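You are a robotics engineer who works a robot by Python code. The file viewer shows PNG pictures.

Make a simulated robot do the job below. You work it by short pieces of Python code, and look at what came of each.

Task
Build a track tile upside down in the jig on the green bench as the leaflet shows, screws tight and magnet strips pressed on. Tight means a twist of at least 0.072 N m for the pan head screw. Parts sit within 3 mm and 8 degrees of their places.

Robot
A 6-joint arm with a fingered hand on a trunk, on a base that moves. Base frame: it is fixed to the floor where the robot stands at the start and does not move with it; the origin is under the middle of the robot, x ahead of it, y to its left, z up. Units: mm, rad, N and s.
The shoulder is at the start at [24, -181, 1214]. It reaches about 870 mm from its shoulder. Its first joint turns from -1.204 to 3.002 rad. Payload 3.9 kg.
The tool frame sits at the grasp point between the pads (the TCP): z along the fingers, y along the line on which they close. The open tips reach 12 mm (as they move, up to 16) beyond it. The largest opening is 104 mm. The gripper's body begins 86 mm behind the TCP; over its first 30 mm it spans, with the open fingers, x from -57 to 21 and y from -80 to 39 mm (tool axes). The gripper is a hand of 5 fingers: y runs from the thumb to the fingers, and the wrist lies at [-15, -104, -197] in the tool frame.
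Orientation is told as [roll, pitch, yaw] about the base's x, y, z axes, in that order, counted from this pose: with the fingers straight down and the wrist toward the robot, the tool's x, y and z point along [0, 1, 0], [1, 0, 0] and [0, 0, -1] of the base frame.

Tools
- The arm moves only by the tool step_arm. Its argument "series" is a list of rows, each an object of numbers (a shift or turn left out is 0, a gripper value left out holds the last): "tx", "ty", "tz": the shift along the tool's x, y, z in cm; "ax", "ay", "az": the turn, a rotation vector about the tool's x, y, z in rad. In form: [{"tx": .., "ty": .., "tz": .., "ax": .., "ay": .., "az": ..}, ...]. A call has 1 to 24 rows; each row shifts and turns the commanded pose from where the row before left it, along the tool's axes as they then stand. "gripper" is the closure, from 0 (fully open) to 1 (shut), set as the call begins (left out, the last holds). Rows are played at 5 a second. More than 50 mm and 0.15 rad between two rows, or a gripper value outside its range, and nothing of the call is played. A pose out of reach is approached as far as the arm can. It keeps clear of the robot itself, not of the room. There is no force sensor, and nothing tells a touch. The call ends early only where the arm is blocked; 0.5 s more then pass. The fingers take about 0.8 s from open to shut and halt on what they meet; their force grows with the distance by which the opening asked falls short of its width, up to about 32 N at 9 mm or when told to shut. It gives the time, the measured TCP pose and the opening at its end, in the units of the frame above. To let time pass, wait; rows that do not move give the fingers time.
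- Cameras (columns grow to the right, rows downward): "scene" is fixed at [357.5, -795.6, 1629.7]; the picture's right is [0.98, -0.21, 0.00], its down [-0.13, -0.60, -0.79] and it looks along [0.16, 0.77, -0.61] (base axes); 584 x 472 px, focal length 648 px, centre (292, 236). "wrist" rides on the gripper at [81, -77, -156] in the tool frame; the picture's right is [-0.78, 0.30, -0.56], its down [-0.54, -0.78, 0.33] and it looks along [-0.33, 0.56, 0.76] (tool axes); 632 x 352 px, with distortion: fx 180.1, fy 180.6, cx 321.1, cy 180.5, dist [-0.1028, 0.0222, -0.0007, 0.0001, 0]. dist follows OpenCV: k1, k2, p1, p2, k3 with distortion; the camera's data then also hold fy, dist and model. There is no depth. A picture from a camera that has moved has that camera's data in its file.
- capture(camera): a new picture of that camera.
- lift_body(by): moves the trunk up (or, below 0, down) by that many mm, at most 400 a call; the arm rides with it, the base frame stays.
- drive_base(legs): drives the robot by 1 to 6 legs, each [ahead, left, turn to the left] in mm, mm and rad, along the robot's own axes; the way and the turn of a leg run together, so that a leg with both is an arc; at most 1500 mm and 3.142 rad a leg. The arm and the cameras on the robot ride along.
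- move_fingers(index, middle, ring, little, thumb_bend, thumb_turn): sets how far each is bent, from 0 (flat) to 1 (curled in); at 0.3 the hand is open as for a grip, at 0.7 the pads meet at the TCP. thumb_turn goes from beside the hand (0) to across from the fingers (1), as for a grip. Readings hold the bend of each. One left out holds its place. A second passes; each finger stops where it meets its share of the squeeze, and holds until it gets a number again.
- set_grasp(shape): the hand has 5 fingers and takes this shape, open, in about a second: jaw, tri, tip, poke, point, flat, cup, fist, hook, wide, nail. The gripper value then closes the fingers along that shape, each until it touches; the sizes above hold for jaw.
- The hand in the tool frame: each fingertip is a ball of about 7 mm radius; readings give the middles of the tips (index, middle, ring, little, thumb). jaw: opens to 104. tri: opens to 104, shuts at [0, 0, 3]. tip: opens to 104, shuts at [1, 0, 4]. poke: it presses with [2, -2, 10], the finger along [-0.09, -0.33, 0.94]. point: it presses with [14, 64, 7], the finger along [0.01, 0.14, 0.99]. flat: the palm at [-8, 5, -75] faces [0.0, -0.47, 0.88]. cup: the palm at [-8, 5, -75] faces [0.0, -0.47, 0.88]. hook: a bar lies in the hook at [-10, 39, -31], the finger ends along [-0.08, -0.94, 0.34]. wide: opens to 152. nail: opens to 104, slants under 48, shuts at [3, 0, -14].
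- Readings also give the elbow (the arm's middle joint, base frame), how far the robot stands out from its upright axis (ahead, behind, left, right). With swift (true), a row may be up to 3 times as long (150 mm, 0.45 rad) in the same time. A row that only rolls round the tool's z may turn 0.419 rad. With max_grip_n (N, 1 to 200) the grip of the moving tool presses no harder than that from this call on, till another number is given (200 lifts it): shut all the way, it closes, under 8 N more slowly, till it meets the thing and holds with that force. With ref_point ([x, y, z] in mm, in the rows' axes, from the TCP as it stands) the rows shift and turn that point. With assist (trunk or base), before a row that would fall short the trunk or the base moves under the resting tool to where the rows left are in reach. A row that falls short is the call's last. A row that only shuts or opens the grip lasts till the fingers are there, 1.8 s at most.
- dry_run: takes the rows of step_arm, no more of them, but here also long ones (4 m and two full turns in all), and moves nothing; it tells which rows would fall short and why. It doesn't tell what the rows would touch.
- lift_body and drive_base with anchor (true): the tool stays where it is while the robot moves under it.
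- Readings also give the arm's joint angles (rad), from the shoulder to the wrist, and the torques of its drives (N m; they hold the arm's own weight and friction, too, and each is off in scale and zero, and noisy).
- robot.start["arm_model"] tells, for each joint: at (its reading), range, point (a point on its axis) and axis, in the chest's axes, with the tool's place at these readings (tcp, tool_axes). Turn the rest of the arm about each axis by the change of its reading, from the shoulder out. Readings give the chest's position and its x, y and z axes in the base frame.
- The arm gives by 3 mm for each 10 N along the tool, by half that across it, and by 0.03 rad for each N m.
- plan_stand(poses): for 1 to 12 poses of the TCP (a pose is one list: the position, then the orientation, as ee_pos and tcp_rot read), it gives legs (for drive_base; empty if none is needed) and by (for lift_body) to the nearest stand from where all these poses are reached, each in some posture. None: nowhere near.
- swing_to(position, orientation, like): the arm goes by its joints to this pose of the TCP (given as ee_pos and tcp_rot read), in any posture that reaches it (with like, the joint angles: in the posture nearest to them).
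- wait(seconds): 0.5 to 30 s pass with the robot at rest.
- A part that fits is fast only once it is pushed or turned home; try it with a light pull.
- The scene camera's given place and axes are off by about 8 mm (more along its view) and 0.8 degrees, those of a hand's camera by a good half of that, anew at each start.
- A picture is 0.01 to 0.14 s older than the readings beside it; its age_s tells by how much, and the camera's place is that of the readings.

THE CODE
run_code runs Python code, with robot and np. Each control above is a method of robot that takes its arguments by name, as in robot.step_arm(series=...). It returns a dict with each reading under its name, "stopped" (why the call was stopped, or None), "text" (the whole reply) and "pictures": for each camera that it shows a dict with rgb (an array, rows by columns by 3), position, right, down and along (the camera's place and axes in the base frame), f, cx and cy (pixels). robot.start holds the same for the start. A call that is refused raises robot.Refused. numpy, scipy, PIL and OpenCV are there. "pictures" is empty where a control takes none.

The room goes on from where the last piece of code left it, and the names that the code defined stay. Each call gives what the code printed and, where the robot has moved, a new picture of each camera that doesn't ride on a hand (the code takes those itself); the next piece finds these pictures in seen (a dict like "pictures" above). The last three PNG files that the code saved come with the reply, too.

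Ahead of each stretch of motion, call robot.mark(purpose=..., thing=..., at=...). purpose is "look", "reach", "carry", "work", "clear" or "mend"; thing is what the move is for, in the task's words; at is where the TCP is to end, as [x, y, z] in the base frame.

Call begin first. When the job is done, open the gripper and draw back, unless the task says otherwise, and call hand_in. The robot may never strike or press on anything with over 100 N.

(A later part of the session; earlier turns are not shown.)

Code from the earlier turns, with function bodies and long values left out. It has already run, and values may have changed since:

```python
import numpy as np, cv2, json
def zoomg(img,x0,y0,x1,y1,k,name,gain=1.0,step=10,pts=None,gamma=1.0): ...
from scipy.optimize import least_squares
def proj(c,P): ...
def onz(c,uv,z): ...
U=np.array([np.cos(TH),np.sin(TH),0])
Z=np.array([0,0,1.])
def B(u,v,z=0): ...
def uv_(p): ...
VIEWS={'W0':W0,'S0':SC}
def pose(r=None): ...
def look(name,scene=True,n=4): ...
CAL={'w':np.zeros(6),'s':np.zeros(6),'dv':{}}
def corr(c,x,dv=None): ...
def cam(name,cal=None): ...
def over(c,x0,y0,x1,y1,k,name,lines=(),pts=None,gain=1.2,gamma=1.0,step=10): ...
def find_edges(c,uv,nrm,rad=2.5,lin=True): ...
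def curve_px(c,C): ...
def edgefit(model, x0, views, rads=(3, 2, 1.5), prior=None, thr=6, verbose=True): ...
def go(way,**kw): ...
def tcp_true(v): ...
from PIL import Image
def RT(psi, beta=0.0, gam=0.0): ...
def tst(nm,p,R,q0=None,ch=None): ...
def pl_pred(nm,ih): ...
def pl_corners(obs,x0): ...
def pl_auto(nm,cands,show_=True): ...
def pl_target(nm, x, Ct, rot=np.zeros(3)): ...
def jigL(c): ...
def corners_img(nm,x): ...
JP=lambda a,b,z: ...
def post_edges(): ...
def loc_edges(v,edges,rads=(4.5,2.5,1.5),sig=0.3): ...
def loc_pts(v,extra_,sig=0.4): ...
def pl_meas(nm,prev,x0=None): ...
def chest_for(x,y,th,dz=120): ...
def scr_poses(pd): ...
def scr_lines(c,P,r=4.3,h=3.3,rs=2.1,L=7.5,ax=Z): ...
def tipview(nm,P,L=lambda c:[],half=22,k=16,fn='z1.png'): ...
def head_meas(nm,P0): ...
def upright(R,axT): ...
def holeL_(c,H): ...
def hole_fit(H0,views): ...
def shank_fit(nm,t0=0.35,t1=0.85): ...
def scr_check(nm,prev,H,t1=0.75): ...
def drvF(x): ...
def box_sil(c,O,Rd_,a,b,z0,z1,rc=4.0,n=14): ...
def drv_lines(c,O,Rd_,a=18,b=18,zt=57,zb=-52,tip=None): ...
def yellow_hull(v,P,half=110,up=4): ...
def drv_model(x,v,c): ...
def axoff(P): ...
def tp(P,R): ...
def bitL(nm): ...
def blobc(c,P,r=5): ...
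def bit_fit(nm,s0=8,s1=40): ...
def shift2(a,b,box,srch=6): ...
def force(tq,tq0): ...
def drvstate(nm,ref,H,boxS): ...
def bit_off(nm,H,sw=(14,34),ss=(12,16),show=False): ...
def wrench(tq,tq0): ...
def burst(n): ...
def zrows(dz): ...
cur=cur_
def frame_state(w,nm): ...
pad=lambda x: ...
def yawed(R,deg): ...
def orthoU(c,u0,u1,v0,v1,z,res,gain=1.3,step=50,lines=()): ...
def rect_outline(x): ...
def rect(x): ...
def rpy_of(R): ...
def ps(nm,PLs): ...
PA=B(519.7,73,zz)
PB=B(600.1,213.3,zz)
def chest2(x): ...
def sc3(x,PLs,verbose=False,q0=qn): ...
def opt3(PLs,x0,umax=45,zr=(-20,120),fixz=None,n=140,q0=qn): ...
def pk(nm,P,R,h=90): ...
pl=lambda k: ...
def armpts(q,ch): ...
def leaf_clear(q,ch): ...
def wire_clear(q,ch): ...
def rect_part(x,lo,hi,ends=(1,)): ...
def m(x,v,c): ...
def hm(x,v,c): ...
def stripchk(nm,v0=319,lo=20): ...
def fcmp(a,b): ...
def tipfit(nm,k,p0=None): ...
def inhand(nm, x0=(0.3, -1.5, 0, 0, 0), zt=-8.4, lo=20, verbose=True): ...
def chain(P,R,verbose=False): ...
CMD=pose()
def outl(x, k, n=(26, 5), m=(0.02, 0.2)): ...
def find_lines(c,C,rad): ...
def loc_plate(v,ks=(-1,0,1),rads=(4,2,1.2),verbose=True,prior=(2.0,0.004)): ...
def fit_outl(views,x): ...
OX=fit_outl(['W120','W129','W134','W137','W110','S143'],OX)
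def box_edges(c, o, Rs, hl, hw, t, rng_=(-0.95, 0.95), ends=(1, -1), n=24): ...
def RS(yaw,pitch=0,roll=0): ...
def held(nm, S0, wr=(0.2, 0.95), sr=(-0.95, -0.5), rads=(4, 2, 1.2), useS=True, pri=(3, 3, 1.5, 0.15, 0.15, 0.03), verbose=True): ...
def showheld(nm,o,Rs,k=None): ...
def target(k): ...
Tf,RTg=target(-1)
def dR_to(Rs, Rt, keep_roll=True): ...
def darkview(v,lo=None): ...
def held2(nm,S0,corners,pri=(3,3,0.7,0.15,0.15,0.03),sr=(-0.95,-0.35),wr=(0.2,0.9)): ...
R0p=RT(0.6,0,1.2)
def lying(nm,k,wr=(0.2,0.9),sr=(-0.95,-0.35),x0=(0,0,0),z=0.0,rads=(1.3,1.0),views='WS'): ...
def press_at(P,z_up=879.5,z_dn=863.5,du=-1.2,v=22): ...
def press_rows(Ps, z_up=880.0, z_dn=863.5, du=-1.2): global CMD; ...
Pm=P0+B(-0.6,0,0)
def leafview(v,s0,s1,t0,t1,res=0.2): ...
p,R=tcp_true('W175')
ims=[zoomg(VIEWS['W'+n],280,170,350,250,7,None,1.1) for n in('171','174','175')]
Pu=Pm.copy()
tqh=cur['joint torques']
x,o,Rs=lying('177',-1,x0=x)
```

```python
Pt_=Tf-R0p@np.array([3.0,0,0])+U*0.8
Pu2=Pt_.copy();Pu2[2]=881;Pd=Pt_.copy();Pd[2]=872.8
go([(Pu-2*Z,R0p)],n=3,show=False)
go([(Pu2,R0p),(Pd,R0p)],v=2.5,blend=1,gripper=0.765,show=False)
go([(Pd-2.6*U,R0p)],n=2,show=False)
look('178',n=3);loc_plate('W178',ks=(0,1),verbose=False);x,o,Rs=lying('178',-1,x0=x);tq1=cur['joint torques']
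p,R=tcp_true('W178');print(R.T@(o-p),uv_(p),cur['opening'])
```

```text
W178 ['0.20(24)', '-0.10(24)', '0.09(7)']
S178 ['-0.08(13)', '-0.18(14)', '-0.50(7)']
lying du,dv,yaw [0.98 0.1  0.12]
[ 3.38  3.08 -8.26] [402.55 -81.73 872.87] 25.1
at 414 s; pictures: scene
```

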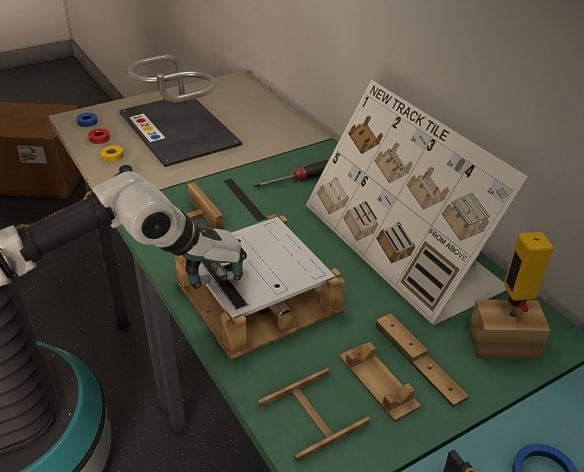

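```python
go([(CMD[0]-1.3*U,R0p)],n=1,show=False)
look('179',n=3);loc_plate('W179',ks=(0,1),verbose=False);x,o,Rs=lying('179',-1,x0=(0.5,0,0.1))
p,R=tcp_true('W179');print(R.T@(o-p),uv_(p),cur['opening'],force(cur['joint torques'],tq1)[0])
print(shift2(VIEWS['S178'],VIEWS['S179'],(232,298,250,312),3),tipfit('178',0)[0],tipfit('179',0)[0])
ims=[zoomg(VIEWS['W'+n],225,145,345,230,6,None,1.1) for n in('178','179')]
Image.fromarray(np.concatenate(ims,1)).save('z1.png')
```

```text
W179 ['0.20(24)', '-0.10(24)', '0.04(7)']
S179 ['0.01(13)', '-0.19(14)', '-0.57(6)']
lying du,dv,yaw [ 1.01 -0.01  0.07]
[ 4.32  4.36 -7.99] [401.29 -82.78 873.11] 25.3 [ 2.73 -1.19 -1.7 ]
(array([-0.03,  0.02]), np.float32(1.0)) [333.35 195.65] [333.82 194.91]
at 414 s; pictures: scene, z1.png
```

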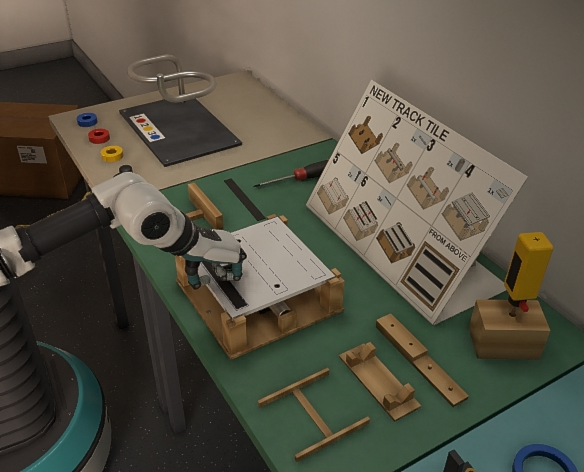

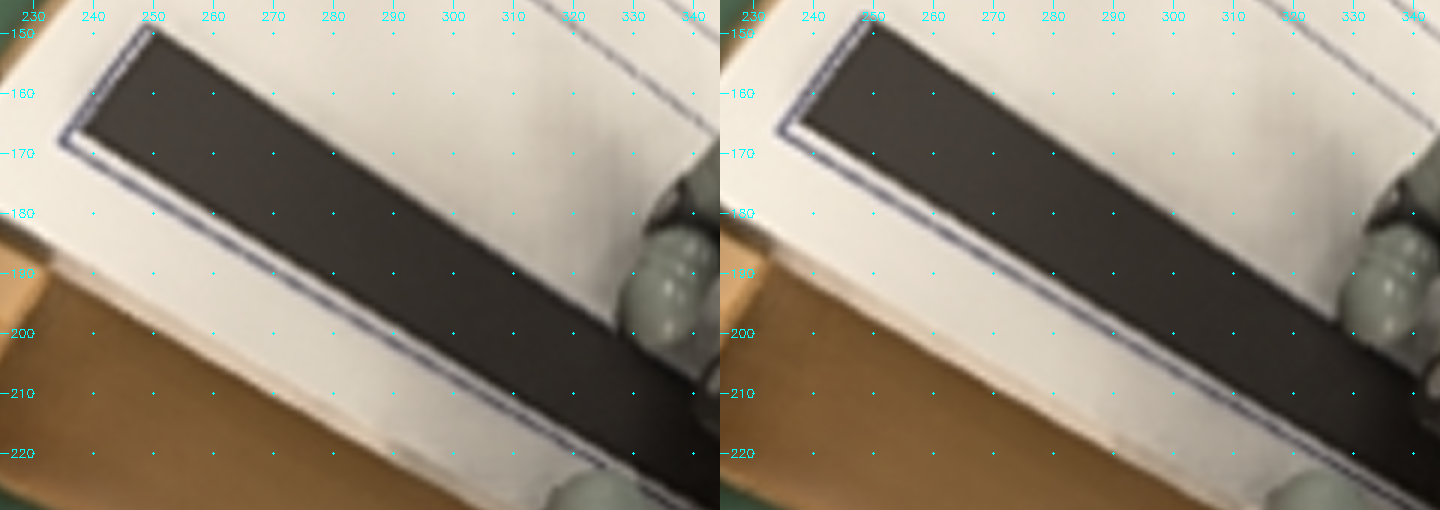

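```python
import inspect
print(PA,uv_(PA),uv_(PB),uv_(CMD[0]))
look('180')
Image.fromarray(VIEWS['S180']['rgb'].astype(np.uint8)).resize((1168,944),Image.BICUBIC).save('z1.png')
Image.fromarray(VIEWS['W180']['rgb'].astype(np.uint8)).resize((1264,704),Image.BICUBIC).save('z2.png')
```

```text
[465.61 242.13 800.  ] [519.7  73.  800. ] [600.1 213.3 800. ] [401.34 -81.42 872.8 ]
at 414 s; pictures: z1.png, z2.png
```

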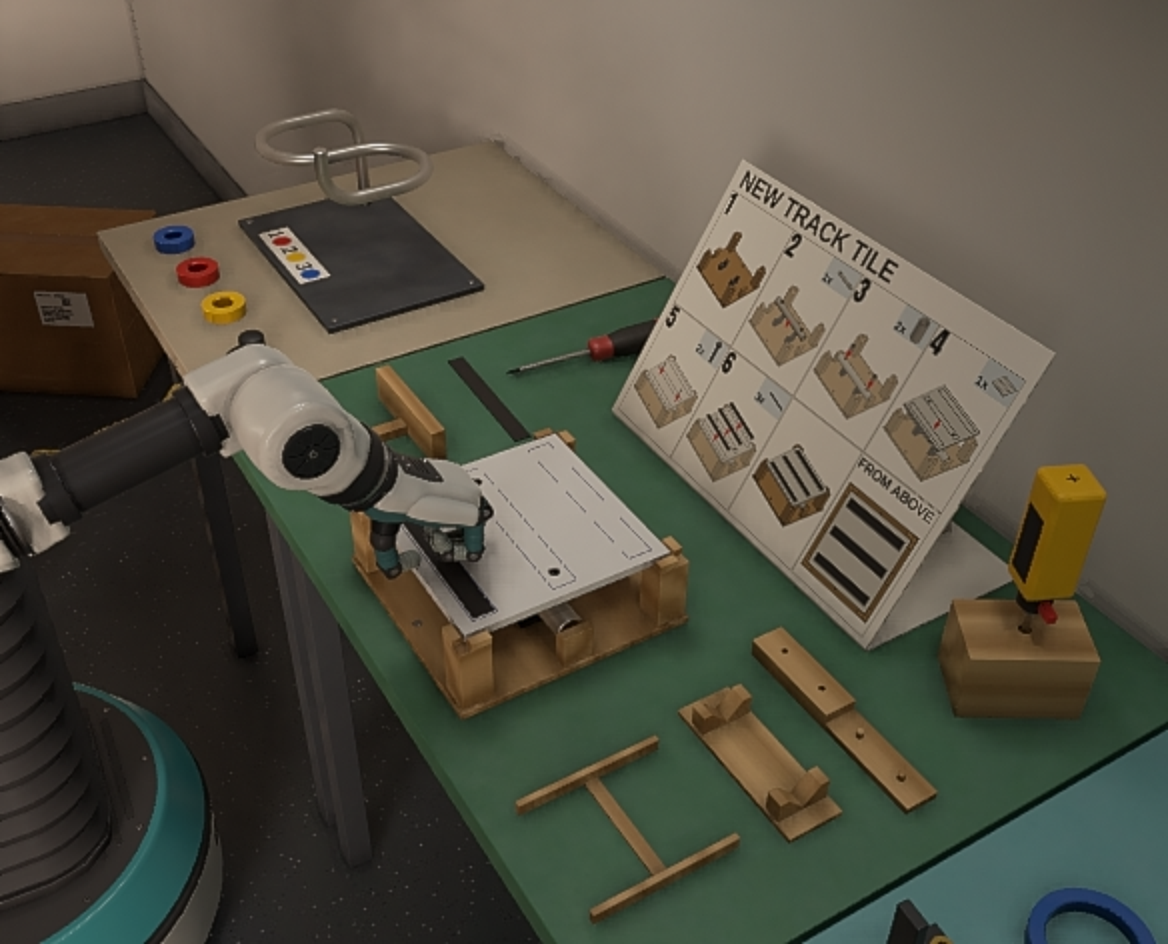

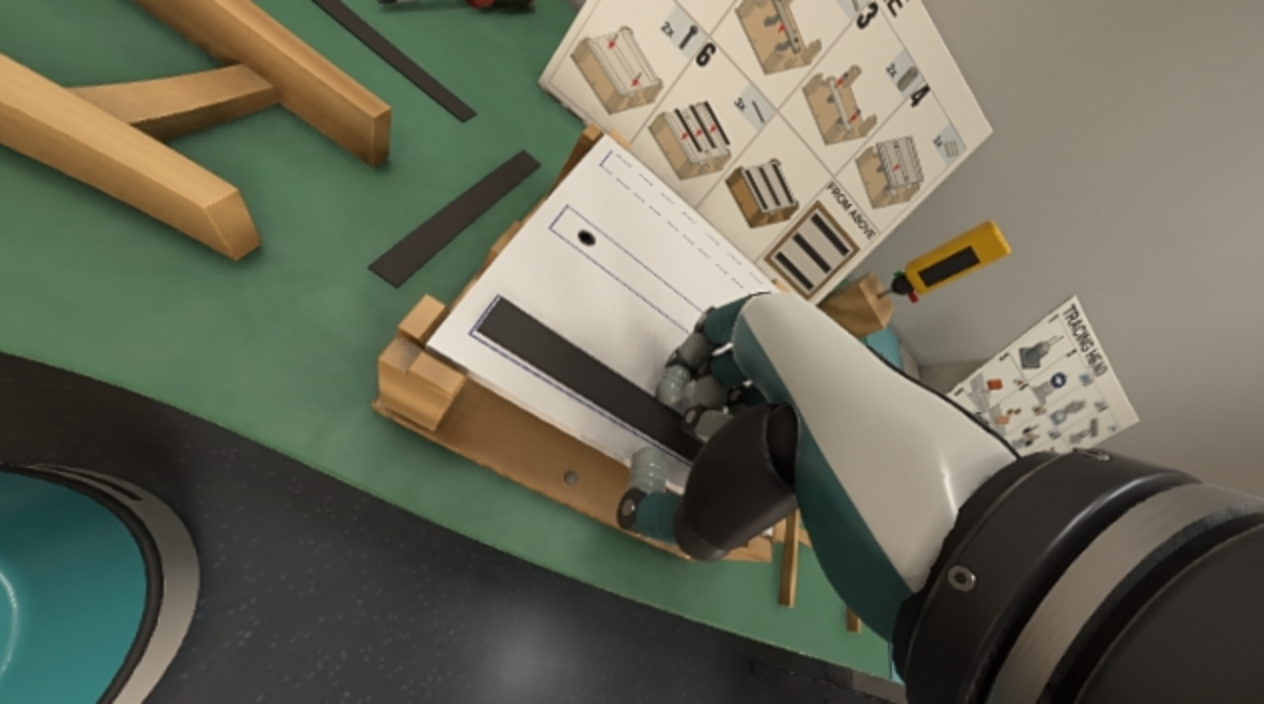

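```python
loc_plate('W180',ks=(0,1))
xA=edgefit(lambda x,v,c:rect_part(np.r_[x[0],x[1],801.3,x[2],88.3,10.4],-80,80,ends=(1,-1)),[519.3,73,-2.75],['W180'],rads=(4,2,1.2),thr=4);print(xA)
RA=RT(-92.7,0,1.2)
PAh=B(519.3,73.0,0)-RA@np.array([2,-1.3,0]);PAh[2]=900
P0=CMD[0]
way=[(P0+B(3,0,12),R0p),(P0+B(10,10,45),RT(-5,0,1.2)),(B(490,45,920),RT(-75,0,1.2)),(PAh,RA)]
go(way,v=40,w=0.14,blend=25,dry=True)
q=tst('hover',PAh,RA,q0=np.array([0.5,1.2,1.2,1.5,-1.0,0.0]))
q=tst('down',PAh-109*Z,RA,q0=q)
```

```text
W180 dv [-0.33  0.23 -0.01] [ 0.31 -0.5   0.37] ['0.01(14)', '0.03(5)', '-0.00(15)', 'nan(0)', '-0.02(15)', '0.01(5)', '-0.08(17)', 'nan(0)']
W180 ['0.00(24)', '-0.00(24)', '-0.40(6)', '0.14(6)']
[519.59  73.09  -2.73]
[405. -80. 890.] [ 0.16  0.89  1.71  0.87 -1.11  0.06] e0.0 sv64 elbow [  -7.  -23. 1038.]
[413. -69. 916.] [ 0.2   0.86  1.78  0.76 -1.21  0.21] e0.0 sv62 elbow [   3.  -17. 1033.]
[421. -57. 918.] [ 0.24  0.75  1.79  0.59 -1.31  0.32] e0.0 sv67 elbow [  20.    6. 1011.]
[429. -45. 918.] [ 0.29  0.64  1.79  0.41 -1.39  0.41] e0.0 sv73 elbow [ 39.  34. 992.]
[437. -33. 919.] [ 0.34  0.52  1.78  0.24 -1.47  0.47] e0.0 sv80 elbow [ 60.  65. 977.]
[445. -21. 919.] [ 0.39  0.41  1.74  0.08 -1.52  0.54] e0.0 sv86 elbow [ 81.  95. 969.]
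[453.  -9. 919.] [ 0.44  0.32  1.69 -0.08 -1.56  0.61] e0.0 sv92 elbow [100. 124. 965.]
[461.   3. 919.] [ 0.49  0.23  1.63 -0.23 -1.59  0.69] e0.0 sv98 elbow [118. 150. 966.]
[469.  15. 919.] [ 0.54  0.16  1.56 -0.36 -1.61  0.78] e0.0 sv104 elbow [135. 173. 970.]
[478.  27. 920.] [ 0.59  0.1   1.48 -0.47 -1.64  0.89] e0.0 sv108 elbow [151. 192. 977.]
[486.  38. 920.] [ 0.64  0.05  1.38 -0.57 -1.67  1.01] e0.0 sv108 elbow [166. 208. 987.]
[495.  50. 916.] [ 0.69  0.    1.27 -0.64 -1.69  1.14] e0.0 sv104 elbow [181. 221. 998.]
[506.  61. 908.] [ 0.76 -0.03  1.12 -0.69 -1.71  1.3 ] e0.0 sv94 elbow [ 196.  230. 1013.]
[514.  69. 902.] [ 0.81 -0.05  1.01 -0.71 -1.72  1.42] e0.0 sv85 elbow [ 207.  236. 1026.]
[517.  72. 900.] [ 0.83 -0.05  0.95 -0.71 -1.72  1.47] e0.0 sv80 elbow [ 212.  238. 1032.]
15 every row is in reach
fingertips at the last pose, as now bent (base frame): [[471.0, 222.0, 913.0], [454.0, 243.0, 946.0], [438.0, 241.0, 954.0], [427.0, 239.0, 961.0], [460.0, 261.0, 913.0]]
hover [517.  72. 900.] q [ 0.83 -0.05  0.95 -0.71 -1.72  1.47] e0.0 sv80 elbow [ 212.  238. 1032.] wrist [ 507.  180. 1095.] cam [ 602.  148. 1054.]
down [517.  72. 791.] q [ 0.81 -0.05  0.63 -0.7  -1.46  1.69] e0.0 sv53 elbow [ 208.  236. 1027.] wrist [507. 180. 986.] cam [602. 148. 945.]
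at 414 s; pictures: scene
```

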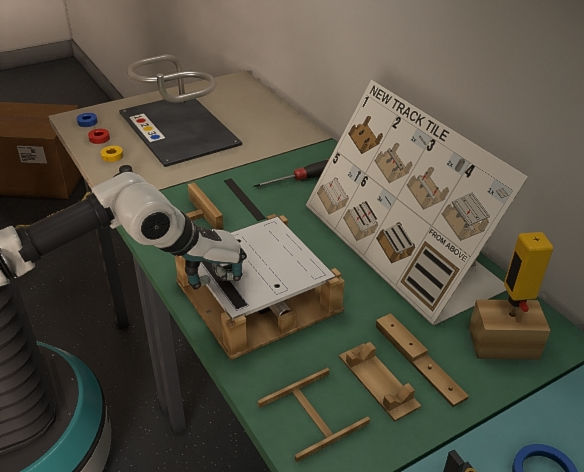

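```python
PAh=B(519.6,73.1,0)-RA@np.array([2,-1.3,0]);PAh[2]=895
robot.mark(purpose='clear',thing='magnet strip (front)',at=[float(x) for x in P0+B(3.5,0,10)])
go([(P0+B(3.5,0,2.0),R0p)],v=10,n=1,show=False)
robot.mark(purpose='reach',thing='magnet strip',at=[float(x) for x in PAh-104*Z])
way=[(P0+B(4,0,16),R0p),(P0+B(10,10,45),RT(-5,0,1.2)),(B(495,52,922),RT(-78,0,1.2)),(PAh+12*Z,RA),(PAh,RA)]
go(way,v=40,w=0.14,blend=20)
look('181')
Image.fromarray(VIEWS['S181']['rgb'].astype(np.uint8)).resize((1168,944),Image.BICUBIC).save('z1.png')
Image.fromarray(VIEWS['W181']['rgb'].astype(np.uint8)).resize((1264,704),Image.BICUBIC).save('z2.png')
```

```text
t 418.1 stop None pos [464.0, 240.9, 893.9] uv [517.8  72.4 893.9] rpy [-0.001, -0.021, -1.277] open 24.7
   q [0.826, -0.058, 0.0, 0.951, -0.717, -1.716, 1.478] tq [17.81, 0.93, 0.86, 5.45, -1.79, 0.09, 0.12] elbow uv [ 212.  240. 1031.]
   err uvz [ 0.2  0.5 -1.1] rot mrad [-0.   1.   0.9]
at 418 s; pictures: scene, z1.png, z2.png
```

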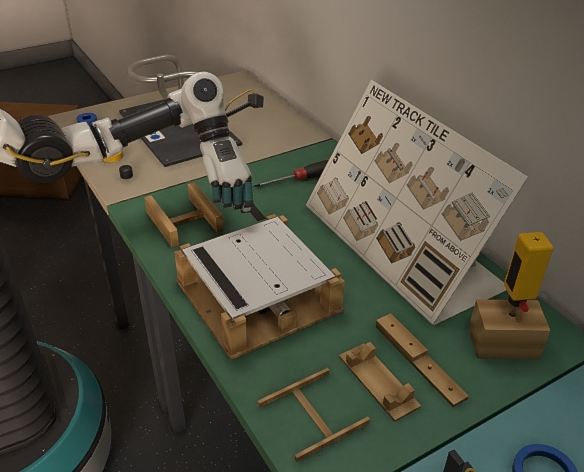

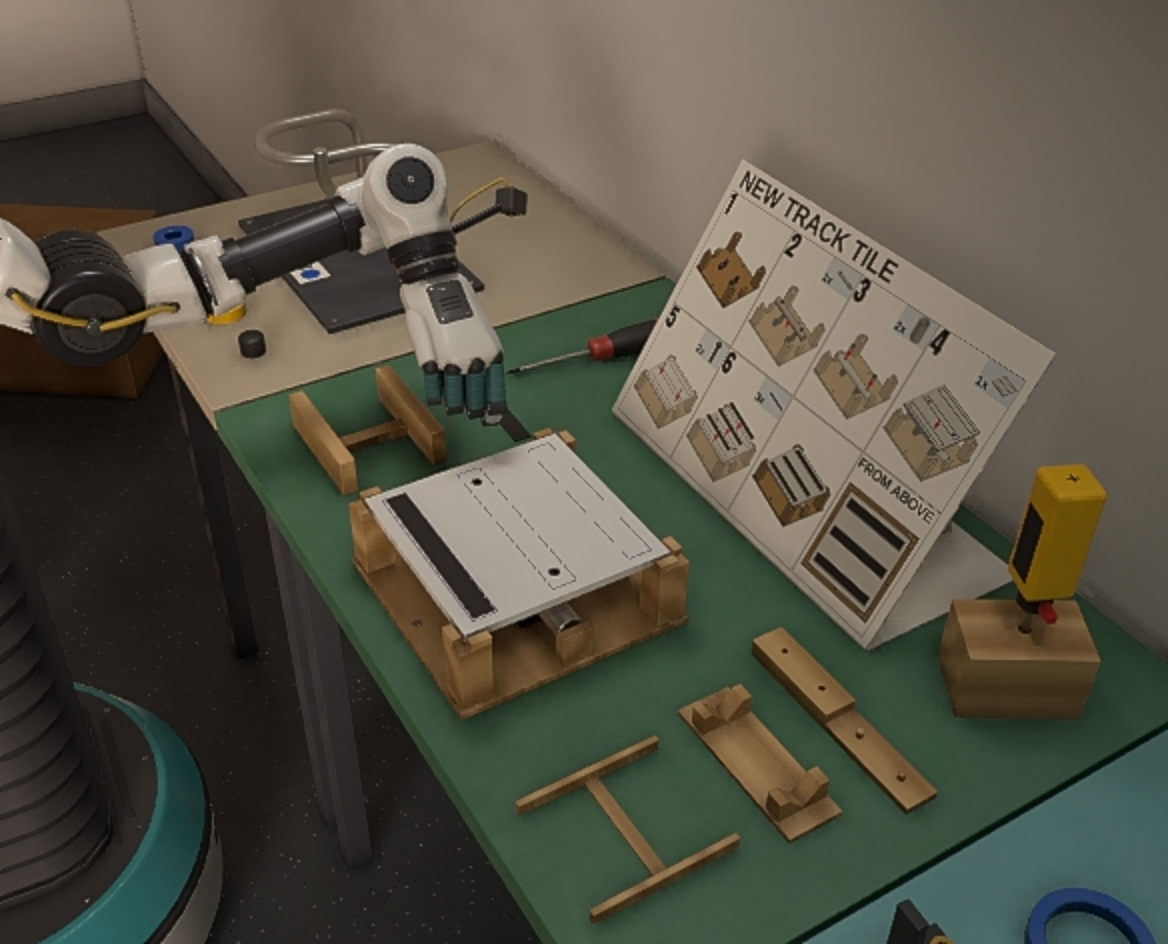

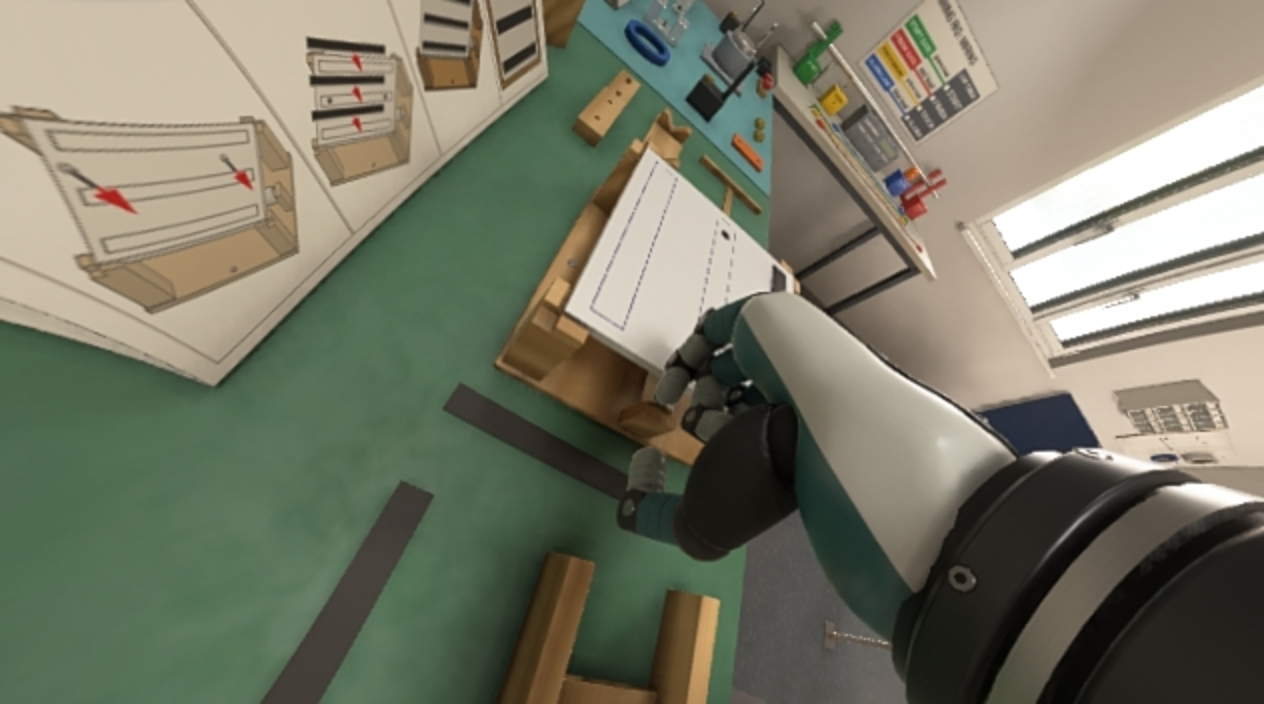

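```python
x,_,_=lying('181',-1,sr=(-0.95,0.95),views='S')
loc_plate('W181',ks=(1,))
xA=edgefit(lambda x,v,c:rect_part(np.r_[x[0],x[1],801.3,x[2],88.3,10.4],0,80,ends=(1,)),[519.6,73.1,-2.73],['W181'],rads=(4,2,1.2),thr=4);print(xA)
p,R=tcp_true('W181');print('tcp true',uv_(p),'strip in tool',R.T@(B(xA[0],xA[1],801.3)-p))
# hand outline from side view S180
c=cam('S180');p0,R0_=tcp_true('W180')
L=[]
for xx in (0,-45):
  for yy in (30,40,50):
    L.append(proj(c,np.array([p0+R0_@np.array([xx,yy,zz]) for zz in (-10,-50,-90)])))
im=over(c,190,220,265,295,10,'z1.png',L)
c=cam('W181');
L=[proj(c,np.array([p+R@np.array([xx,yy,zz]) for zz in (-10,-30,-50,-70,-90)])) for xx in (15,) for yy in (30,40,50)]
im=over(c,300,120,420,220,8,'z2.png',L)
```

```text
S181 ['0.17(13)', '-0.16(14)', '0.03(7)']
lying du,dv,yaw [ 1.44  1.21 -0.24]
W181 dv [ 1.97 -1.8   3.77] [ 42.15   7.71 -11.94] ['-0.10(25)', '0.04(5)', '-0.10(25)', '0.15(4)']
W181 ['-0.01(24)', '-0.01(24)', '-0.05(6)']
[521.1   76.88  -3.6 ]
tcp true [518.79  71.28 897.2 ] strip in tool [ 1.53 -3.5  96.02]
at 418 s; pictures: z1.png, z2.png
```

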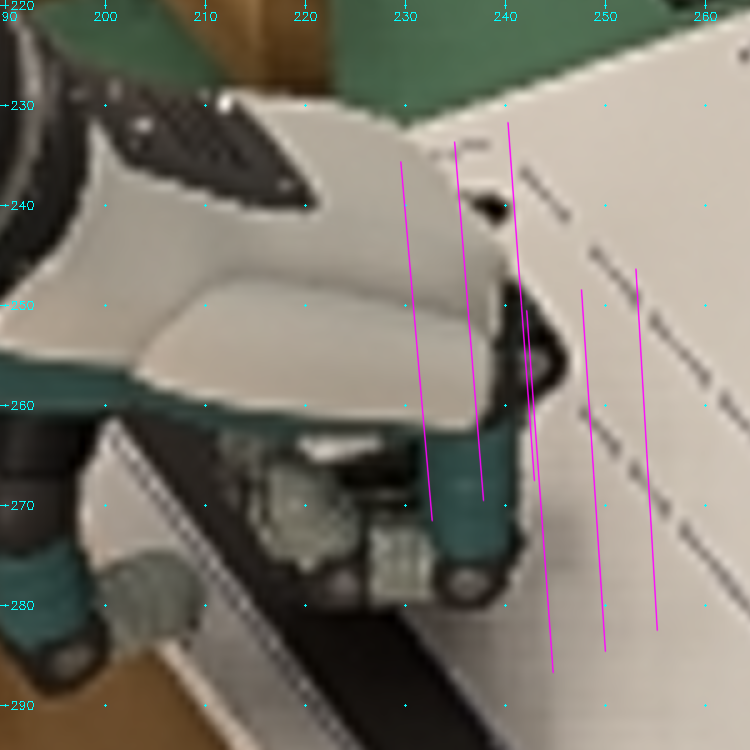

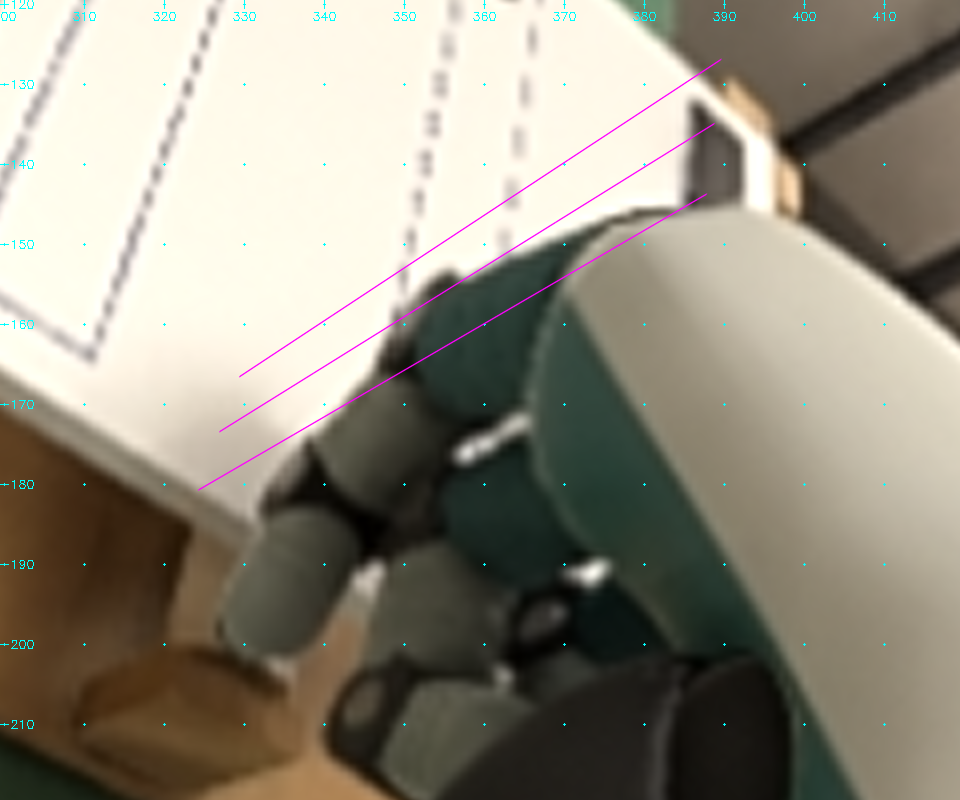

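```python
CAL['dv'].pop('W181',None)
c=cam('W181')
L=[proj(c,C) for k in(0,1) for C in outl(OX,k)]
L+=[proj(c,C) for C in rect_part([519.6,73.1,801.3,-2.73,88.3,10.4],0,88)]
L+=[proj(c,C) for C in rect_part([600.1,213.3,801.3,88.4,88.3,10.4],-88,0,ends=(-1,))]
im=over(c,190,60,410,300,4,'z1.png',L)
im=over(c,240,130,370,250,8,'z2.png',[])
print(JP)
```

```text
<function <lambda> at 0x7f2711826f20>
at 418 s; pictures: z1.png, z2.png
```

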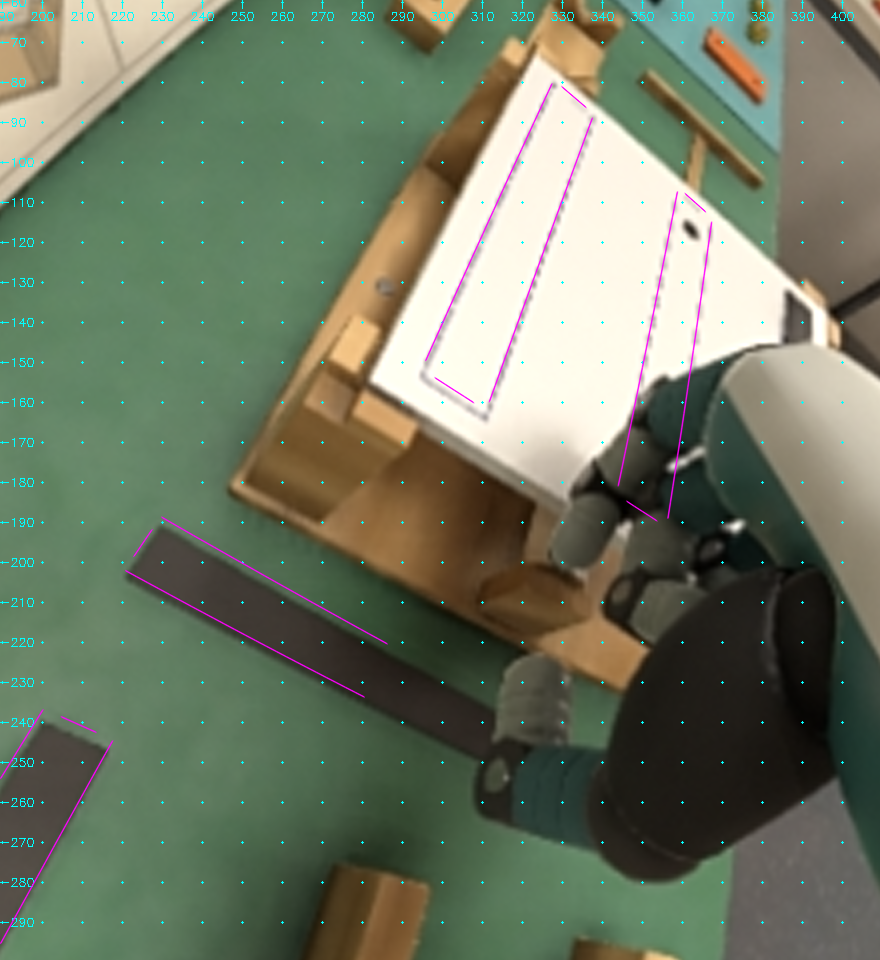

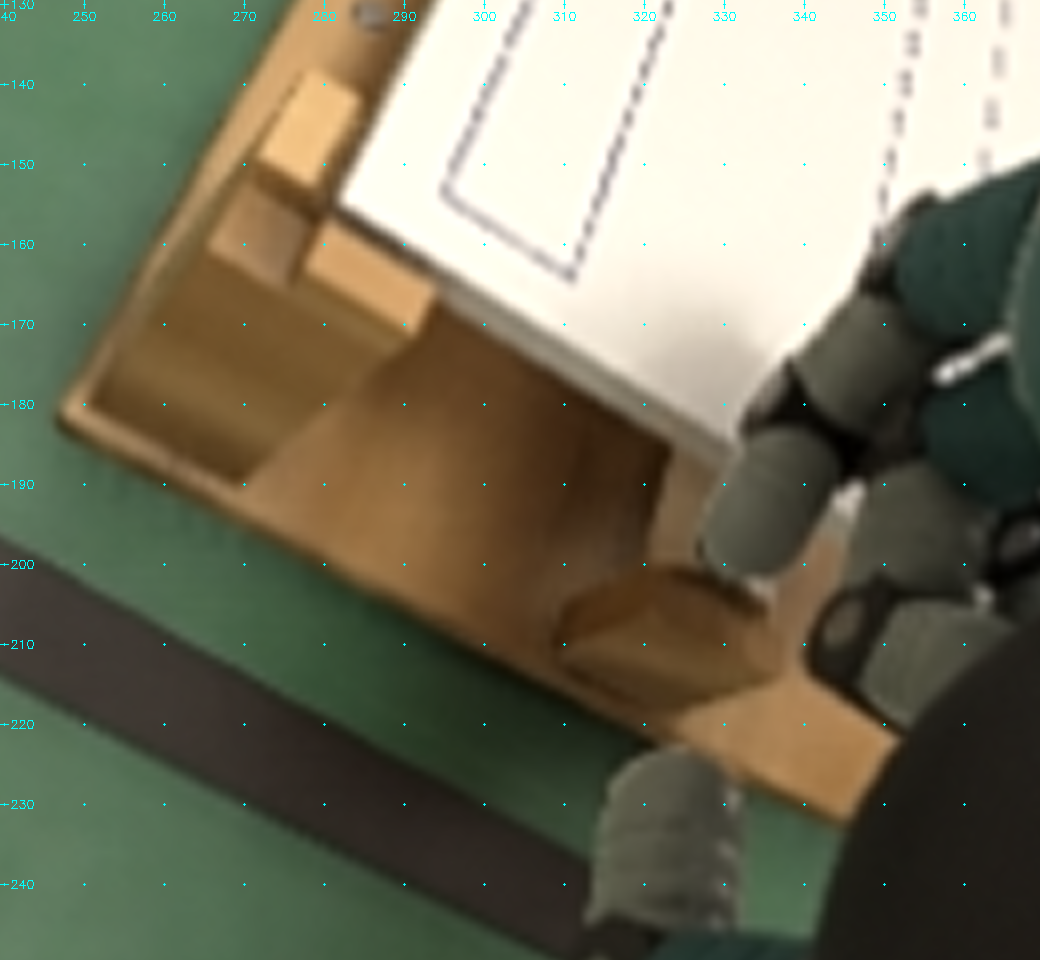

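```python
def loc2(v,ks=(0,1),extra=(),rads=(3,2,1.2),prior=(2.0,0.004),x0=None):
    x=np.zeros(6);Ls=[C for k in ks for C in outl(OX,k)]
    for rad in rads:
        c=corr(VIEWS[v],CAL['w'],x);D=[(C,*find_lines(c,C,rad)) for C in Ls]
        for C in extra:
            uv,n=curve_px(c,C);e,s=find_edges(c,uv,n,rad);D.append((C,e,n,s>4))
        def f(x):
            c=corr(VIEWS[v],CAL['w'],x)
            r=np.concatenate([((proj(c,C)-e)*n).sum(1)[ok]/0.3 for C,e,n,ok in D])
            r=np.sign(r)*np.sqrt(2*(np.sqrt(1+r*r)-1))*0.5
            return np.r_[r,x/np.r_[[prior[0]]*3,[prior[1]]*3]]
        x=least_squares(f,x,x_scale=[1,1,1,.002,.002,.002]).x
    CAL['dv'][v]=x;c=cam(v)
    print(v,'dv',uv_(x[:3]).round(2),(x[3:]*1e3).round(1),['%.2f(%d)'%(np.median(((proj(c,C)-e)*n).sum(1)[ok]) if ok.any() else np.nan,ok.sum()) for C,e,n,ok in D])
loc2('W181',ks=(1,))
xA=edgefit(lambda x,v,c:rect_part(np.r_[x[0],x[1],801.3,x[2],88.3,10.4],0,80,ends=(1,)),[519.6,73.1,-2.73],['W181'],rads=(4,2,1.2),thr=4);print(xA)
p,R=tcp_true('W181');print('tcp true',uv_(p),'strip in tool',R.T@(B(xA[0],xA[1],801.3)-p))
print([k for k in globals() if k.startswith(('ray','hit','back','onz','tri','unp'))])
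```

```text
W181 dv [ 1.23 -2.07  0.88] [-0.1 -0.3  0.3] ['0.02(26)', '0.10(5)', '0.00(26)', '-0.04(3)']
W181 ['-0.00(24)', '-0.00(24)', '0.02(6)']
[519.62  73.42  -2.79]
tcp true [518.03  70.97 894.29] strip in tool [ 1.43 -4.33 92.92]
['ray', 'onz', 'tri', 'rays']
at 418 s; pictures: none, as the robot has not moved
```

```python
c=cam('W181')
for nm,px,z in [('plate corner',(282,155),881.2),('plate edge',(300,167.3),881.2),('plate edge2',(331,184.5),881.2),('jig corner top',(247,181),808),('jig edge',(300,208),808),('stop base far',(309,210),808),('stop base near',(323,218),808),('stop base inner',(311,206),808),('post base',(270,190),808)]:
    print(nm,uv_(onz(c,px,z)).round(1))
for z in (840,850,860,870):
    print(z,[uv_(onz(c,px,z)).round(1) for px in [(322,201),(335,206),(337,213),(326,207)]])
im=over(cam('W180'),180,80,300,220,7,'z1.png',[])
im=over(cam('S181'),170,200,300,290,8,'z2.png',[])
```

```text
plate corner [578.7  23.9 881.2]
plate edge [554.3  25.1 881.2]
plate edge2 [509.   22.2 881.2]
jig corner top [594.4  37.9 808. ]
jig edge [508.7  36.  808. ]
stop base far [493.4  31.8 808. ]
stop base near [465.4  32.7 808. ]
stop base inner [492.1  24.1 808. ]
post base [561.   33.3 808. ]
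840 [array([492.8,  24.9, 840. ]), array([469.1,  21.3, 840. ]), array([462.9,  30. , 840. ]), array([483.8,  30.3, 840. ])]
850 [array([498.2,  30.8, 850. ]), array([475.7,  27.3, 850. ]), array([469.7,  35.6, 850. ]), array([489.6,  35.9, 850. ])]
860 [array([503.5,  36.7, 860. ]), array([482.2,  33.3, 860. ]), array([476.5,  41.3, 860. ]), array([495.4,  41.5, 860. ])]
870 [array([508.9,  42.5, 870. ]), array([488.7,  39.4, 870. ]), array([483.4,  46.9, 870. ]), array([501.2,  47.1, 870. ])]
at 418 s; pictures: z1.png, z2.png
```

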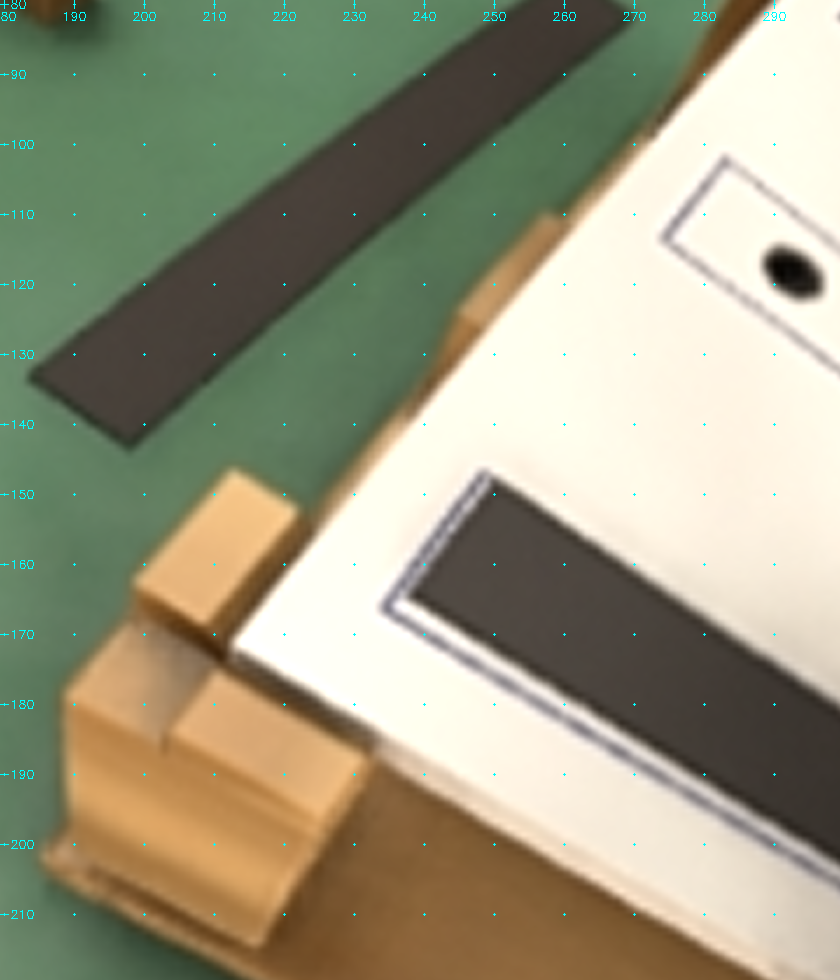

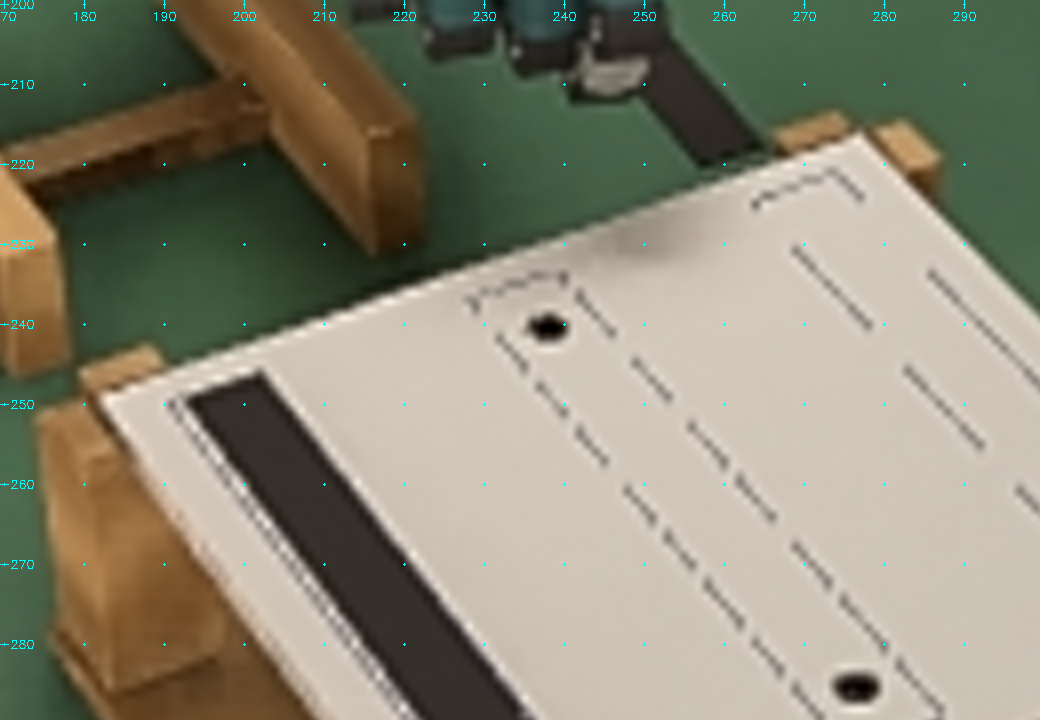

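```python
c=cam('S180');p0,R0_=tcp_true('W180')
L=[proj(c,np.array([p0+R0_@np.array([0,yy,zz]) for zz in (-10,-50)])) for yy in (-30,-40,-50,-60,-70)]
L+=[proj(c,np.array([p0+R0_@np.array([0,yy,zz]) for yy in (-30,-70)])) for zz in (-10,-30,-50)]
im=over(c,165,235,235,300,12,'z1.png',L)
c=cam('W181')
for px in [(276,276),(297,282)]:
    print([uv_(onz(c,px,z)).round(1) for z in (801,841)])
im=over(c,240,240,380,352,7,'z2.png',[])
```

```text
[array([506.5, 133.4, 801. ]), array([522.3, 135.3, 841. ])]
[array([474.8, 132.2, 801. ]), array([495.8, 134.3, 841. ])]
at 418 s; pictures: z1.png, z2.png
```

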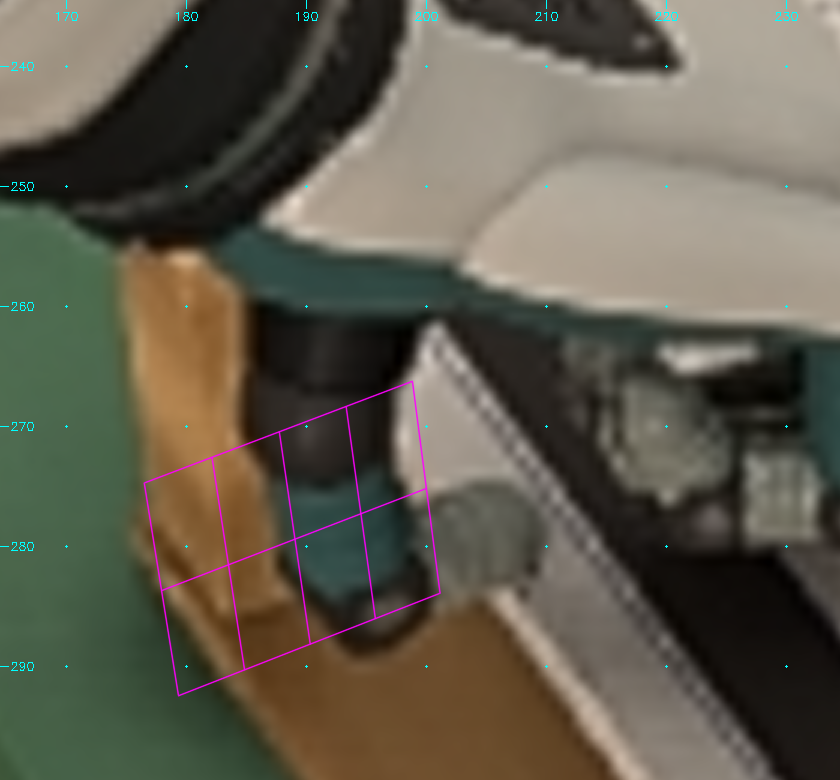

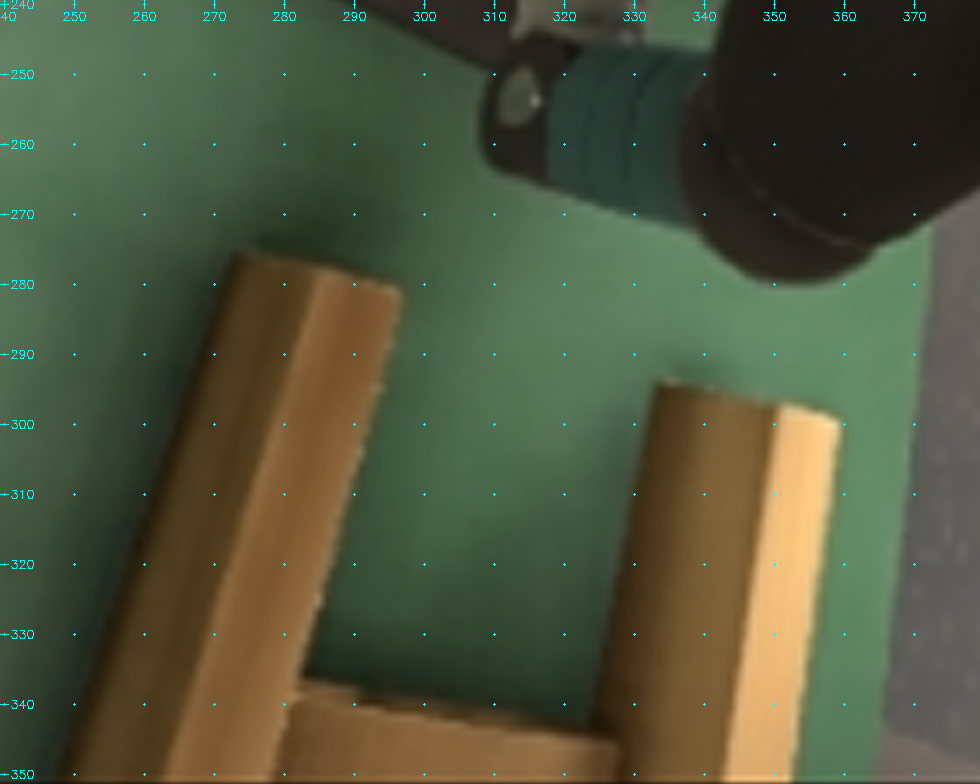

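```python
P1=CMD[0]+B(0,0.9,0);P1[2]=801.5
robot.mark(purpose='reach',thing='magnet strip',at=[float(x) for x in P1-10*Z])
go([(P1+B(0,7,65),RA),(P1+B(0,7,24),RA),(P1+B(0,0,4),RA),(P1,RA)],v=20,blend=6)
look('182')
xA=edgefit(lambda x,v,c:rect_part(np.r_[x[0],x[1],801.3,x[2],88.3,10.4],15,85,ends=(1,)),[519.6,74.5,-2.73],['W182'],rads=(4,2,1.2),thr=4);print(xA)
p,R=tcp_true('W182');print('tcp true',uv_(p),'strip in tool',R.T@(B(xA[0],xA[1],801.3)-p))
c=cam('W182')
im=over(c,210,110,410,290,5,'z1.png',[proj(c,C) for C in rect_part(np.r_[xA[0],xA[1],801.3,xA[2],88.3,10.4],0,88)])
```

```text
t 420.6 stop None pos [463.8, 243.6, 800.8] uv [518.5  75.  800.8] rpy [-0.001, -0.018, -1.275] open 24.7
   q [0.799, -0.056, 0.0, 0.691, -0.71, -1.496, 1.662] tq [17.11, -0.21, 0.82, 5.34, -1.89, -0.17, 0.12] elbow uv [ 203.  236. 1027.]
   err uvz [ 0.9  2.2 -0.7] rot mrad [3.  0.9 2.9]
W182 ['-0.00(24)', '0.00(24)', '0.02(6)']
[516.67  74.55  -2.75]
tcp true [515.15  73.55 799.4 ] strip in tool [ 1.48 -1.04 -1.92]
at 421 s; pictures: scene, z1.png
```

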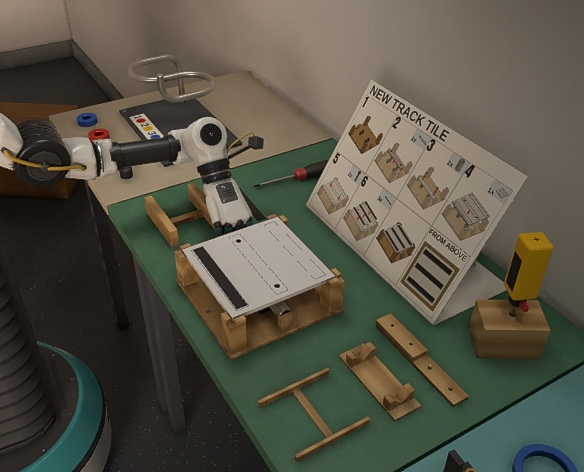

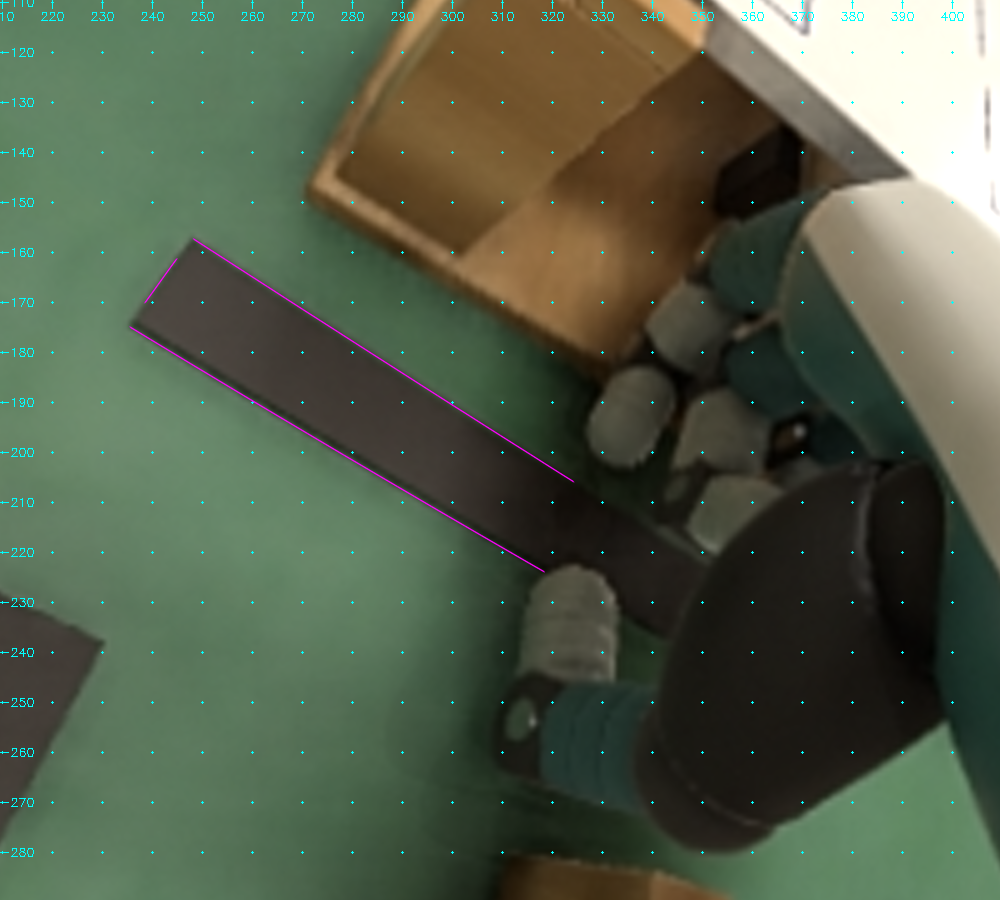

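```python
print(cur['bend'],cur['fingertips'])
tq0=cur['joint torques']
P2=CMD[0].copy();P2[2]=791.4
go([(P2,RA)],v=5,hold=1)
print(cur['bend'],cur['fingertips'],force(cur['joint torques'],tq0)[0])
look('183',scene=False)
xA=edgefit(lambda x,v,c:rect_part(np.r_[x[0],x[1],801.3,x[2],88.3,10.4],15,85,ends=(1,)),xA,['W183'],rads=(4,2,1.2),thr=4);print(xA)
p,R=tcp_true('W183');print('tcp true',uv_(p),'strip in tool',R.T@(B(xA[0],xA[1],801.3)-p))
c=cam('W183')
im=over(c,290,170,370,260,10,'z1.png',[proj(c,C) for C in rect_part(np.r_[xA[0],xA[1],801.3,xA[2],88.3,10.4],-10,88)],gain=1.8)
```

```text
[0.71, 0.93, 0.95, 0.96, 0.5, 1.0] [[1.2, 18.5, -13.8], [-9.4, -4.3, -46.7], [-24.9, -6.9, -55.1], [-35.8, -7.2, -61.9], [1.7, -20.3, -14.3]]
t 421.9 stop None pos [465.4, 241.8, 797.0] uv [519.4  72.8 797. ] rpy [0.006, -0.033, -1.278] open 24.7
   q [0.812, -0.054, 0.0, 0.642, -0.723, -1.468, 1.689] tq [13.06, 0.03, 0.77, 3.24, -0.14, 0.25, 0.07] elbow uv [ 208.  238. 1027.]
   err uvz [ 1.9 -0.   5.6] rot mrad [-12.3  -5.4   0.1]
[0.72, 0.93, 0.95, 0.96, 0.5, 1.0] [[1.2, 18.5, -13.8], [-9.4, -4.3, -46.7], [-24.9, -6.9, -55.1], [-35.8, -7.2, -61.9], [1.7, -20.3, -14.3]] [-2.88  1.94  9.36]
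W183 ['-0.10(24)', '0.00(24)', '0.01(6)']
[518.35  73.67  -2.77]
tcp true [517.99  71.02 795.29] strip in tool [ 0.27 -2.47 -6.09]
at 422 s; pictures: scene, z1.png
```

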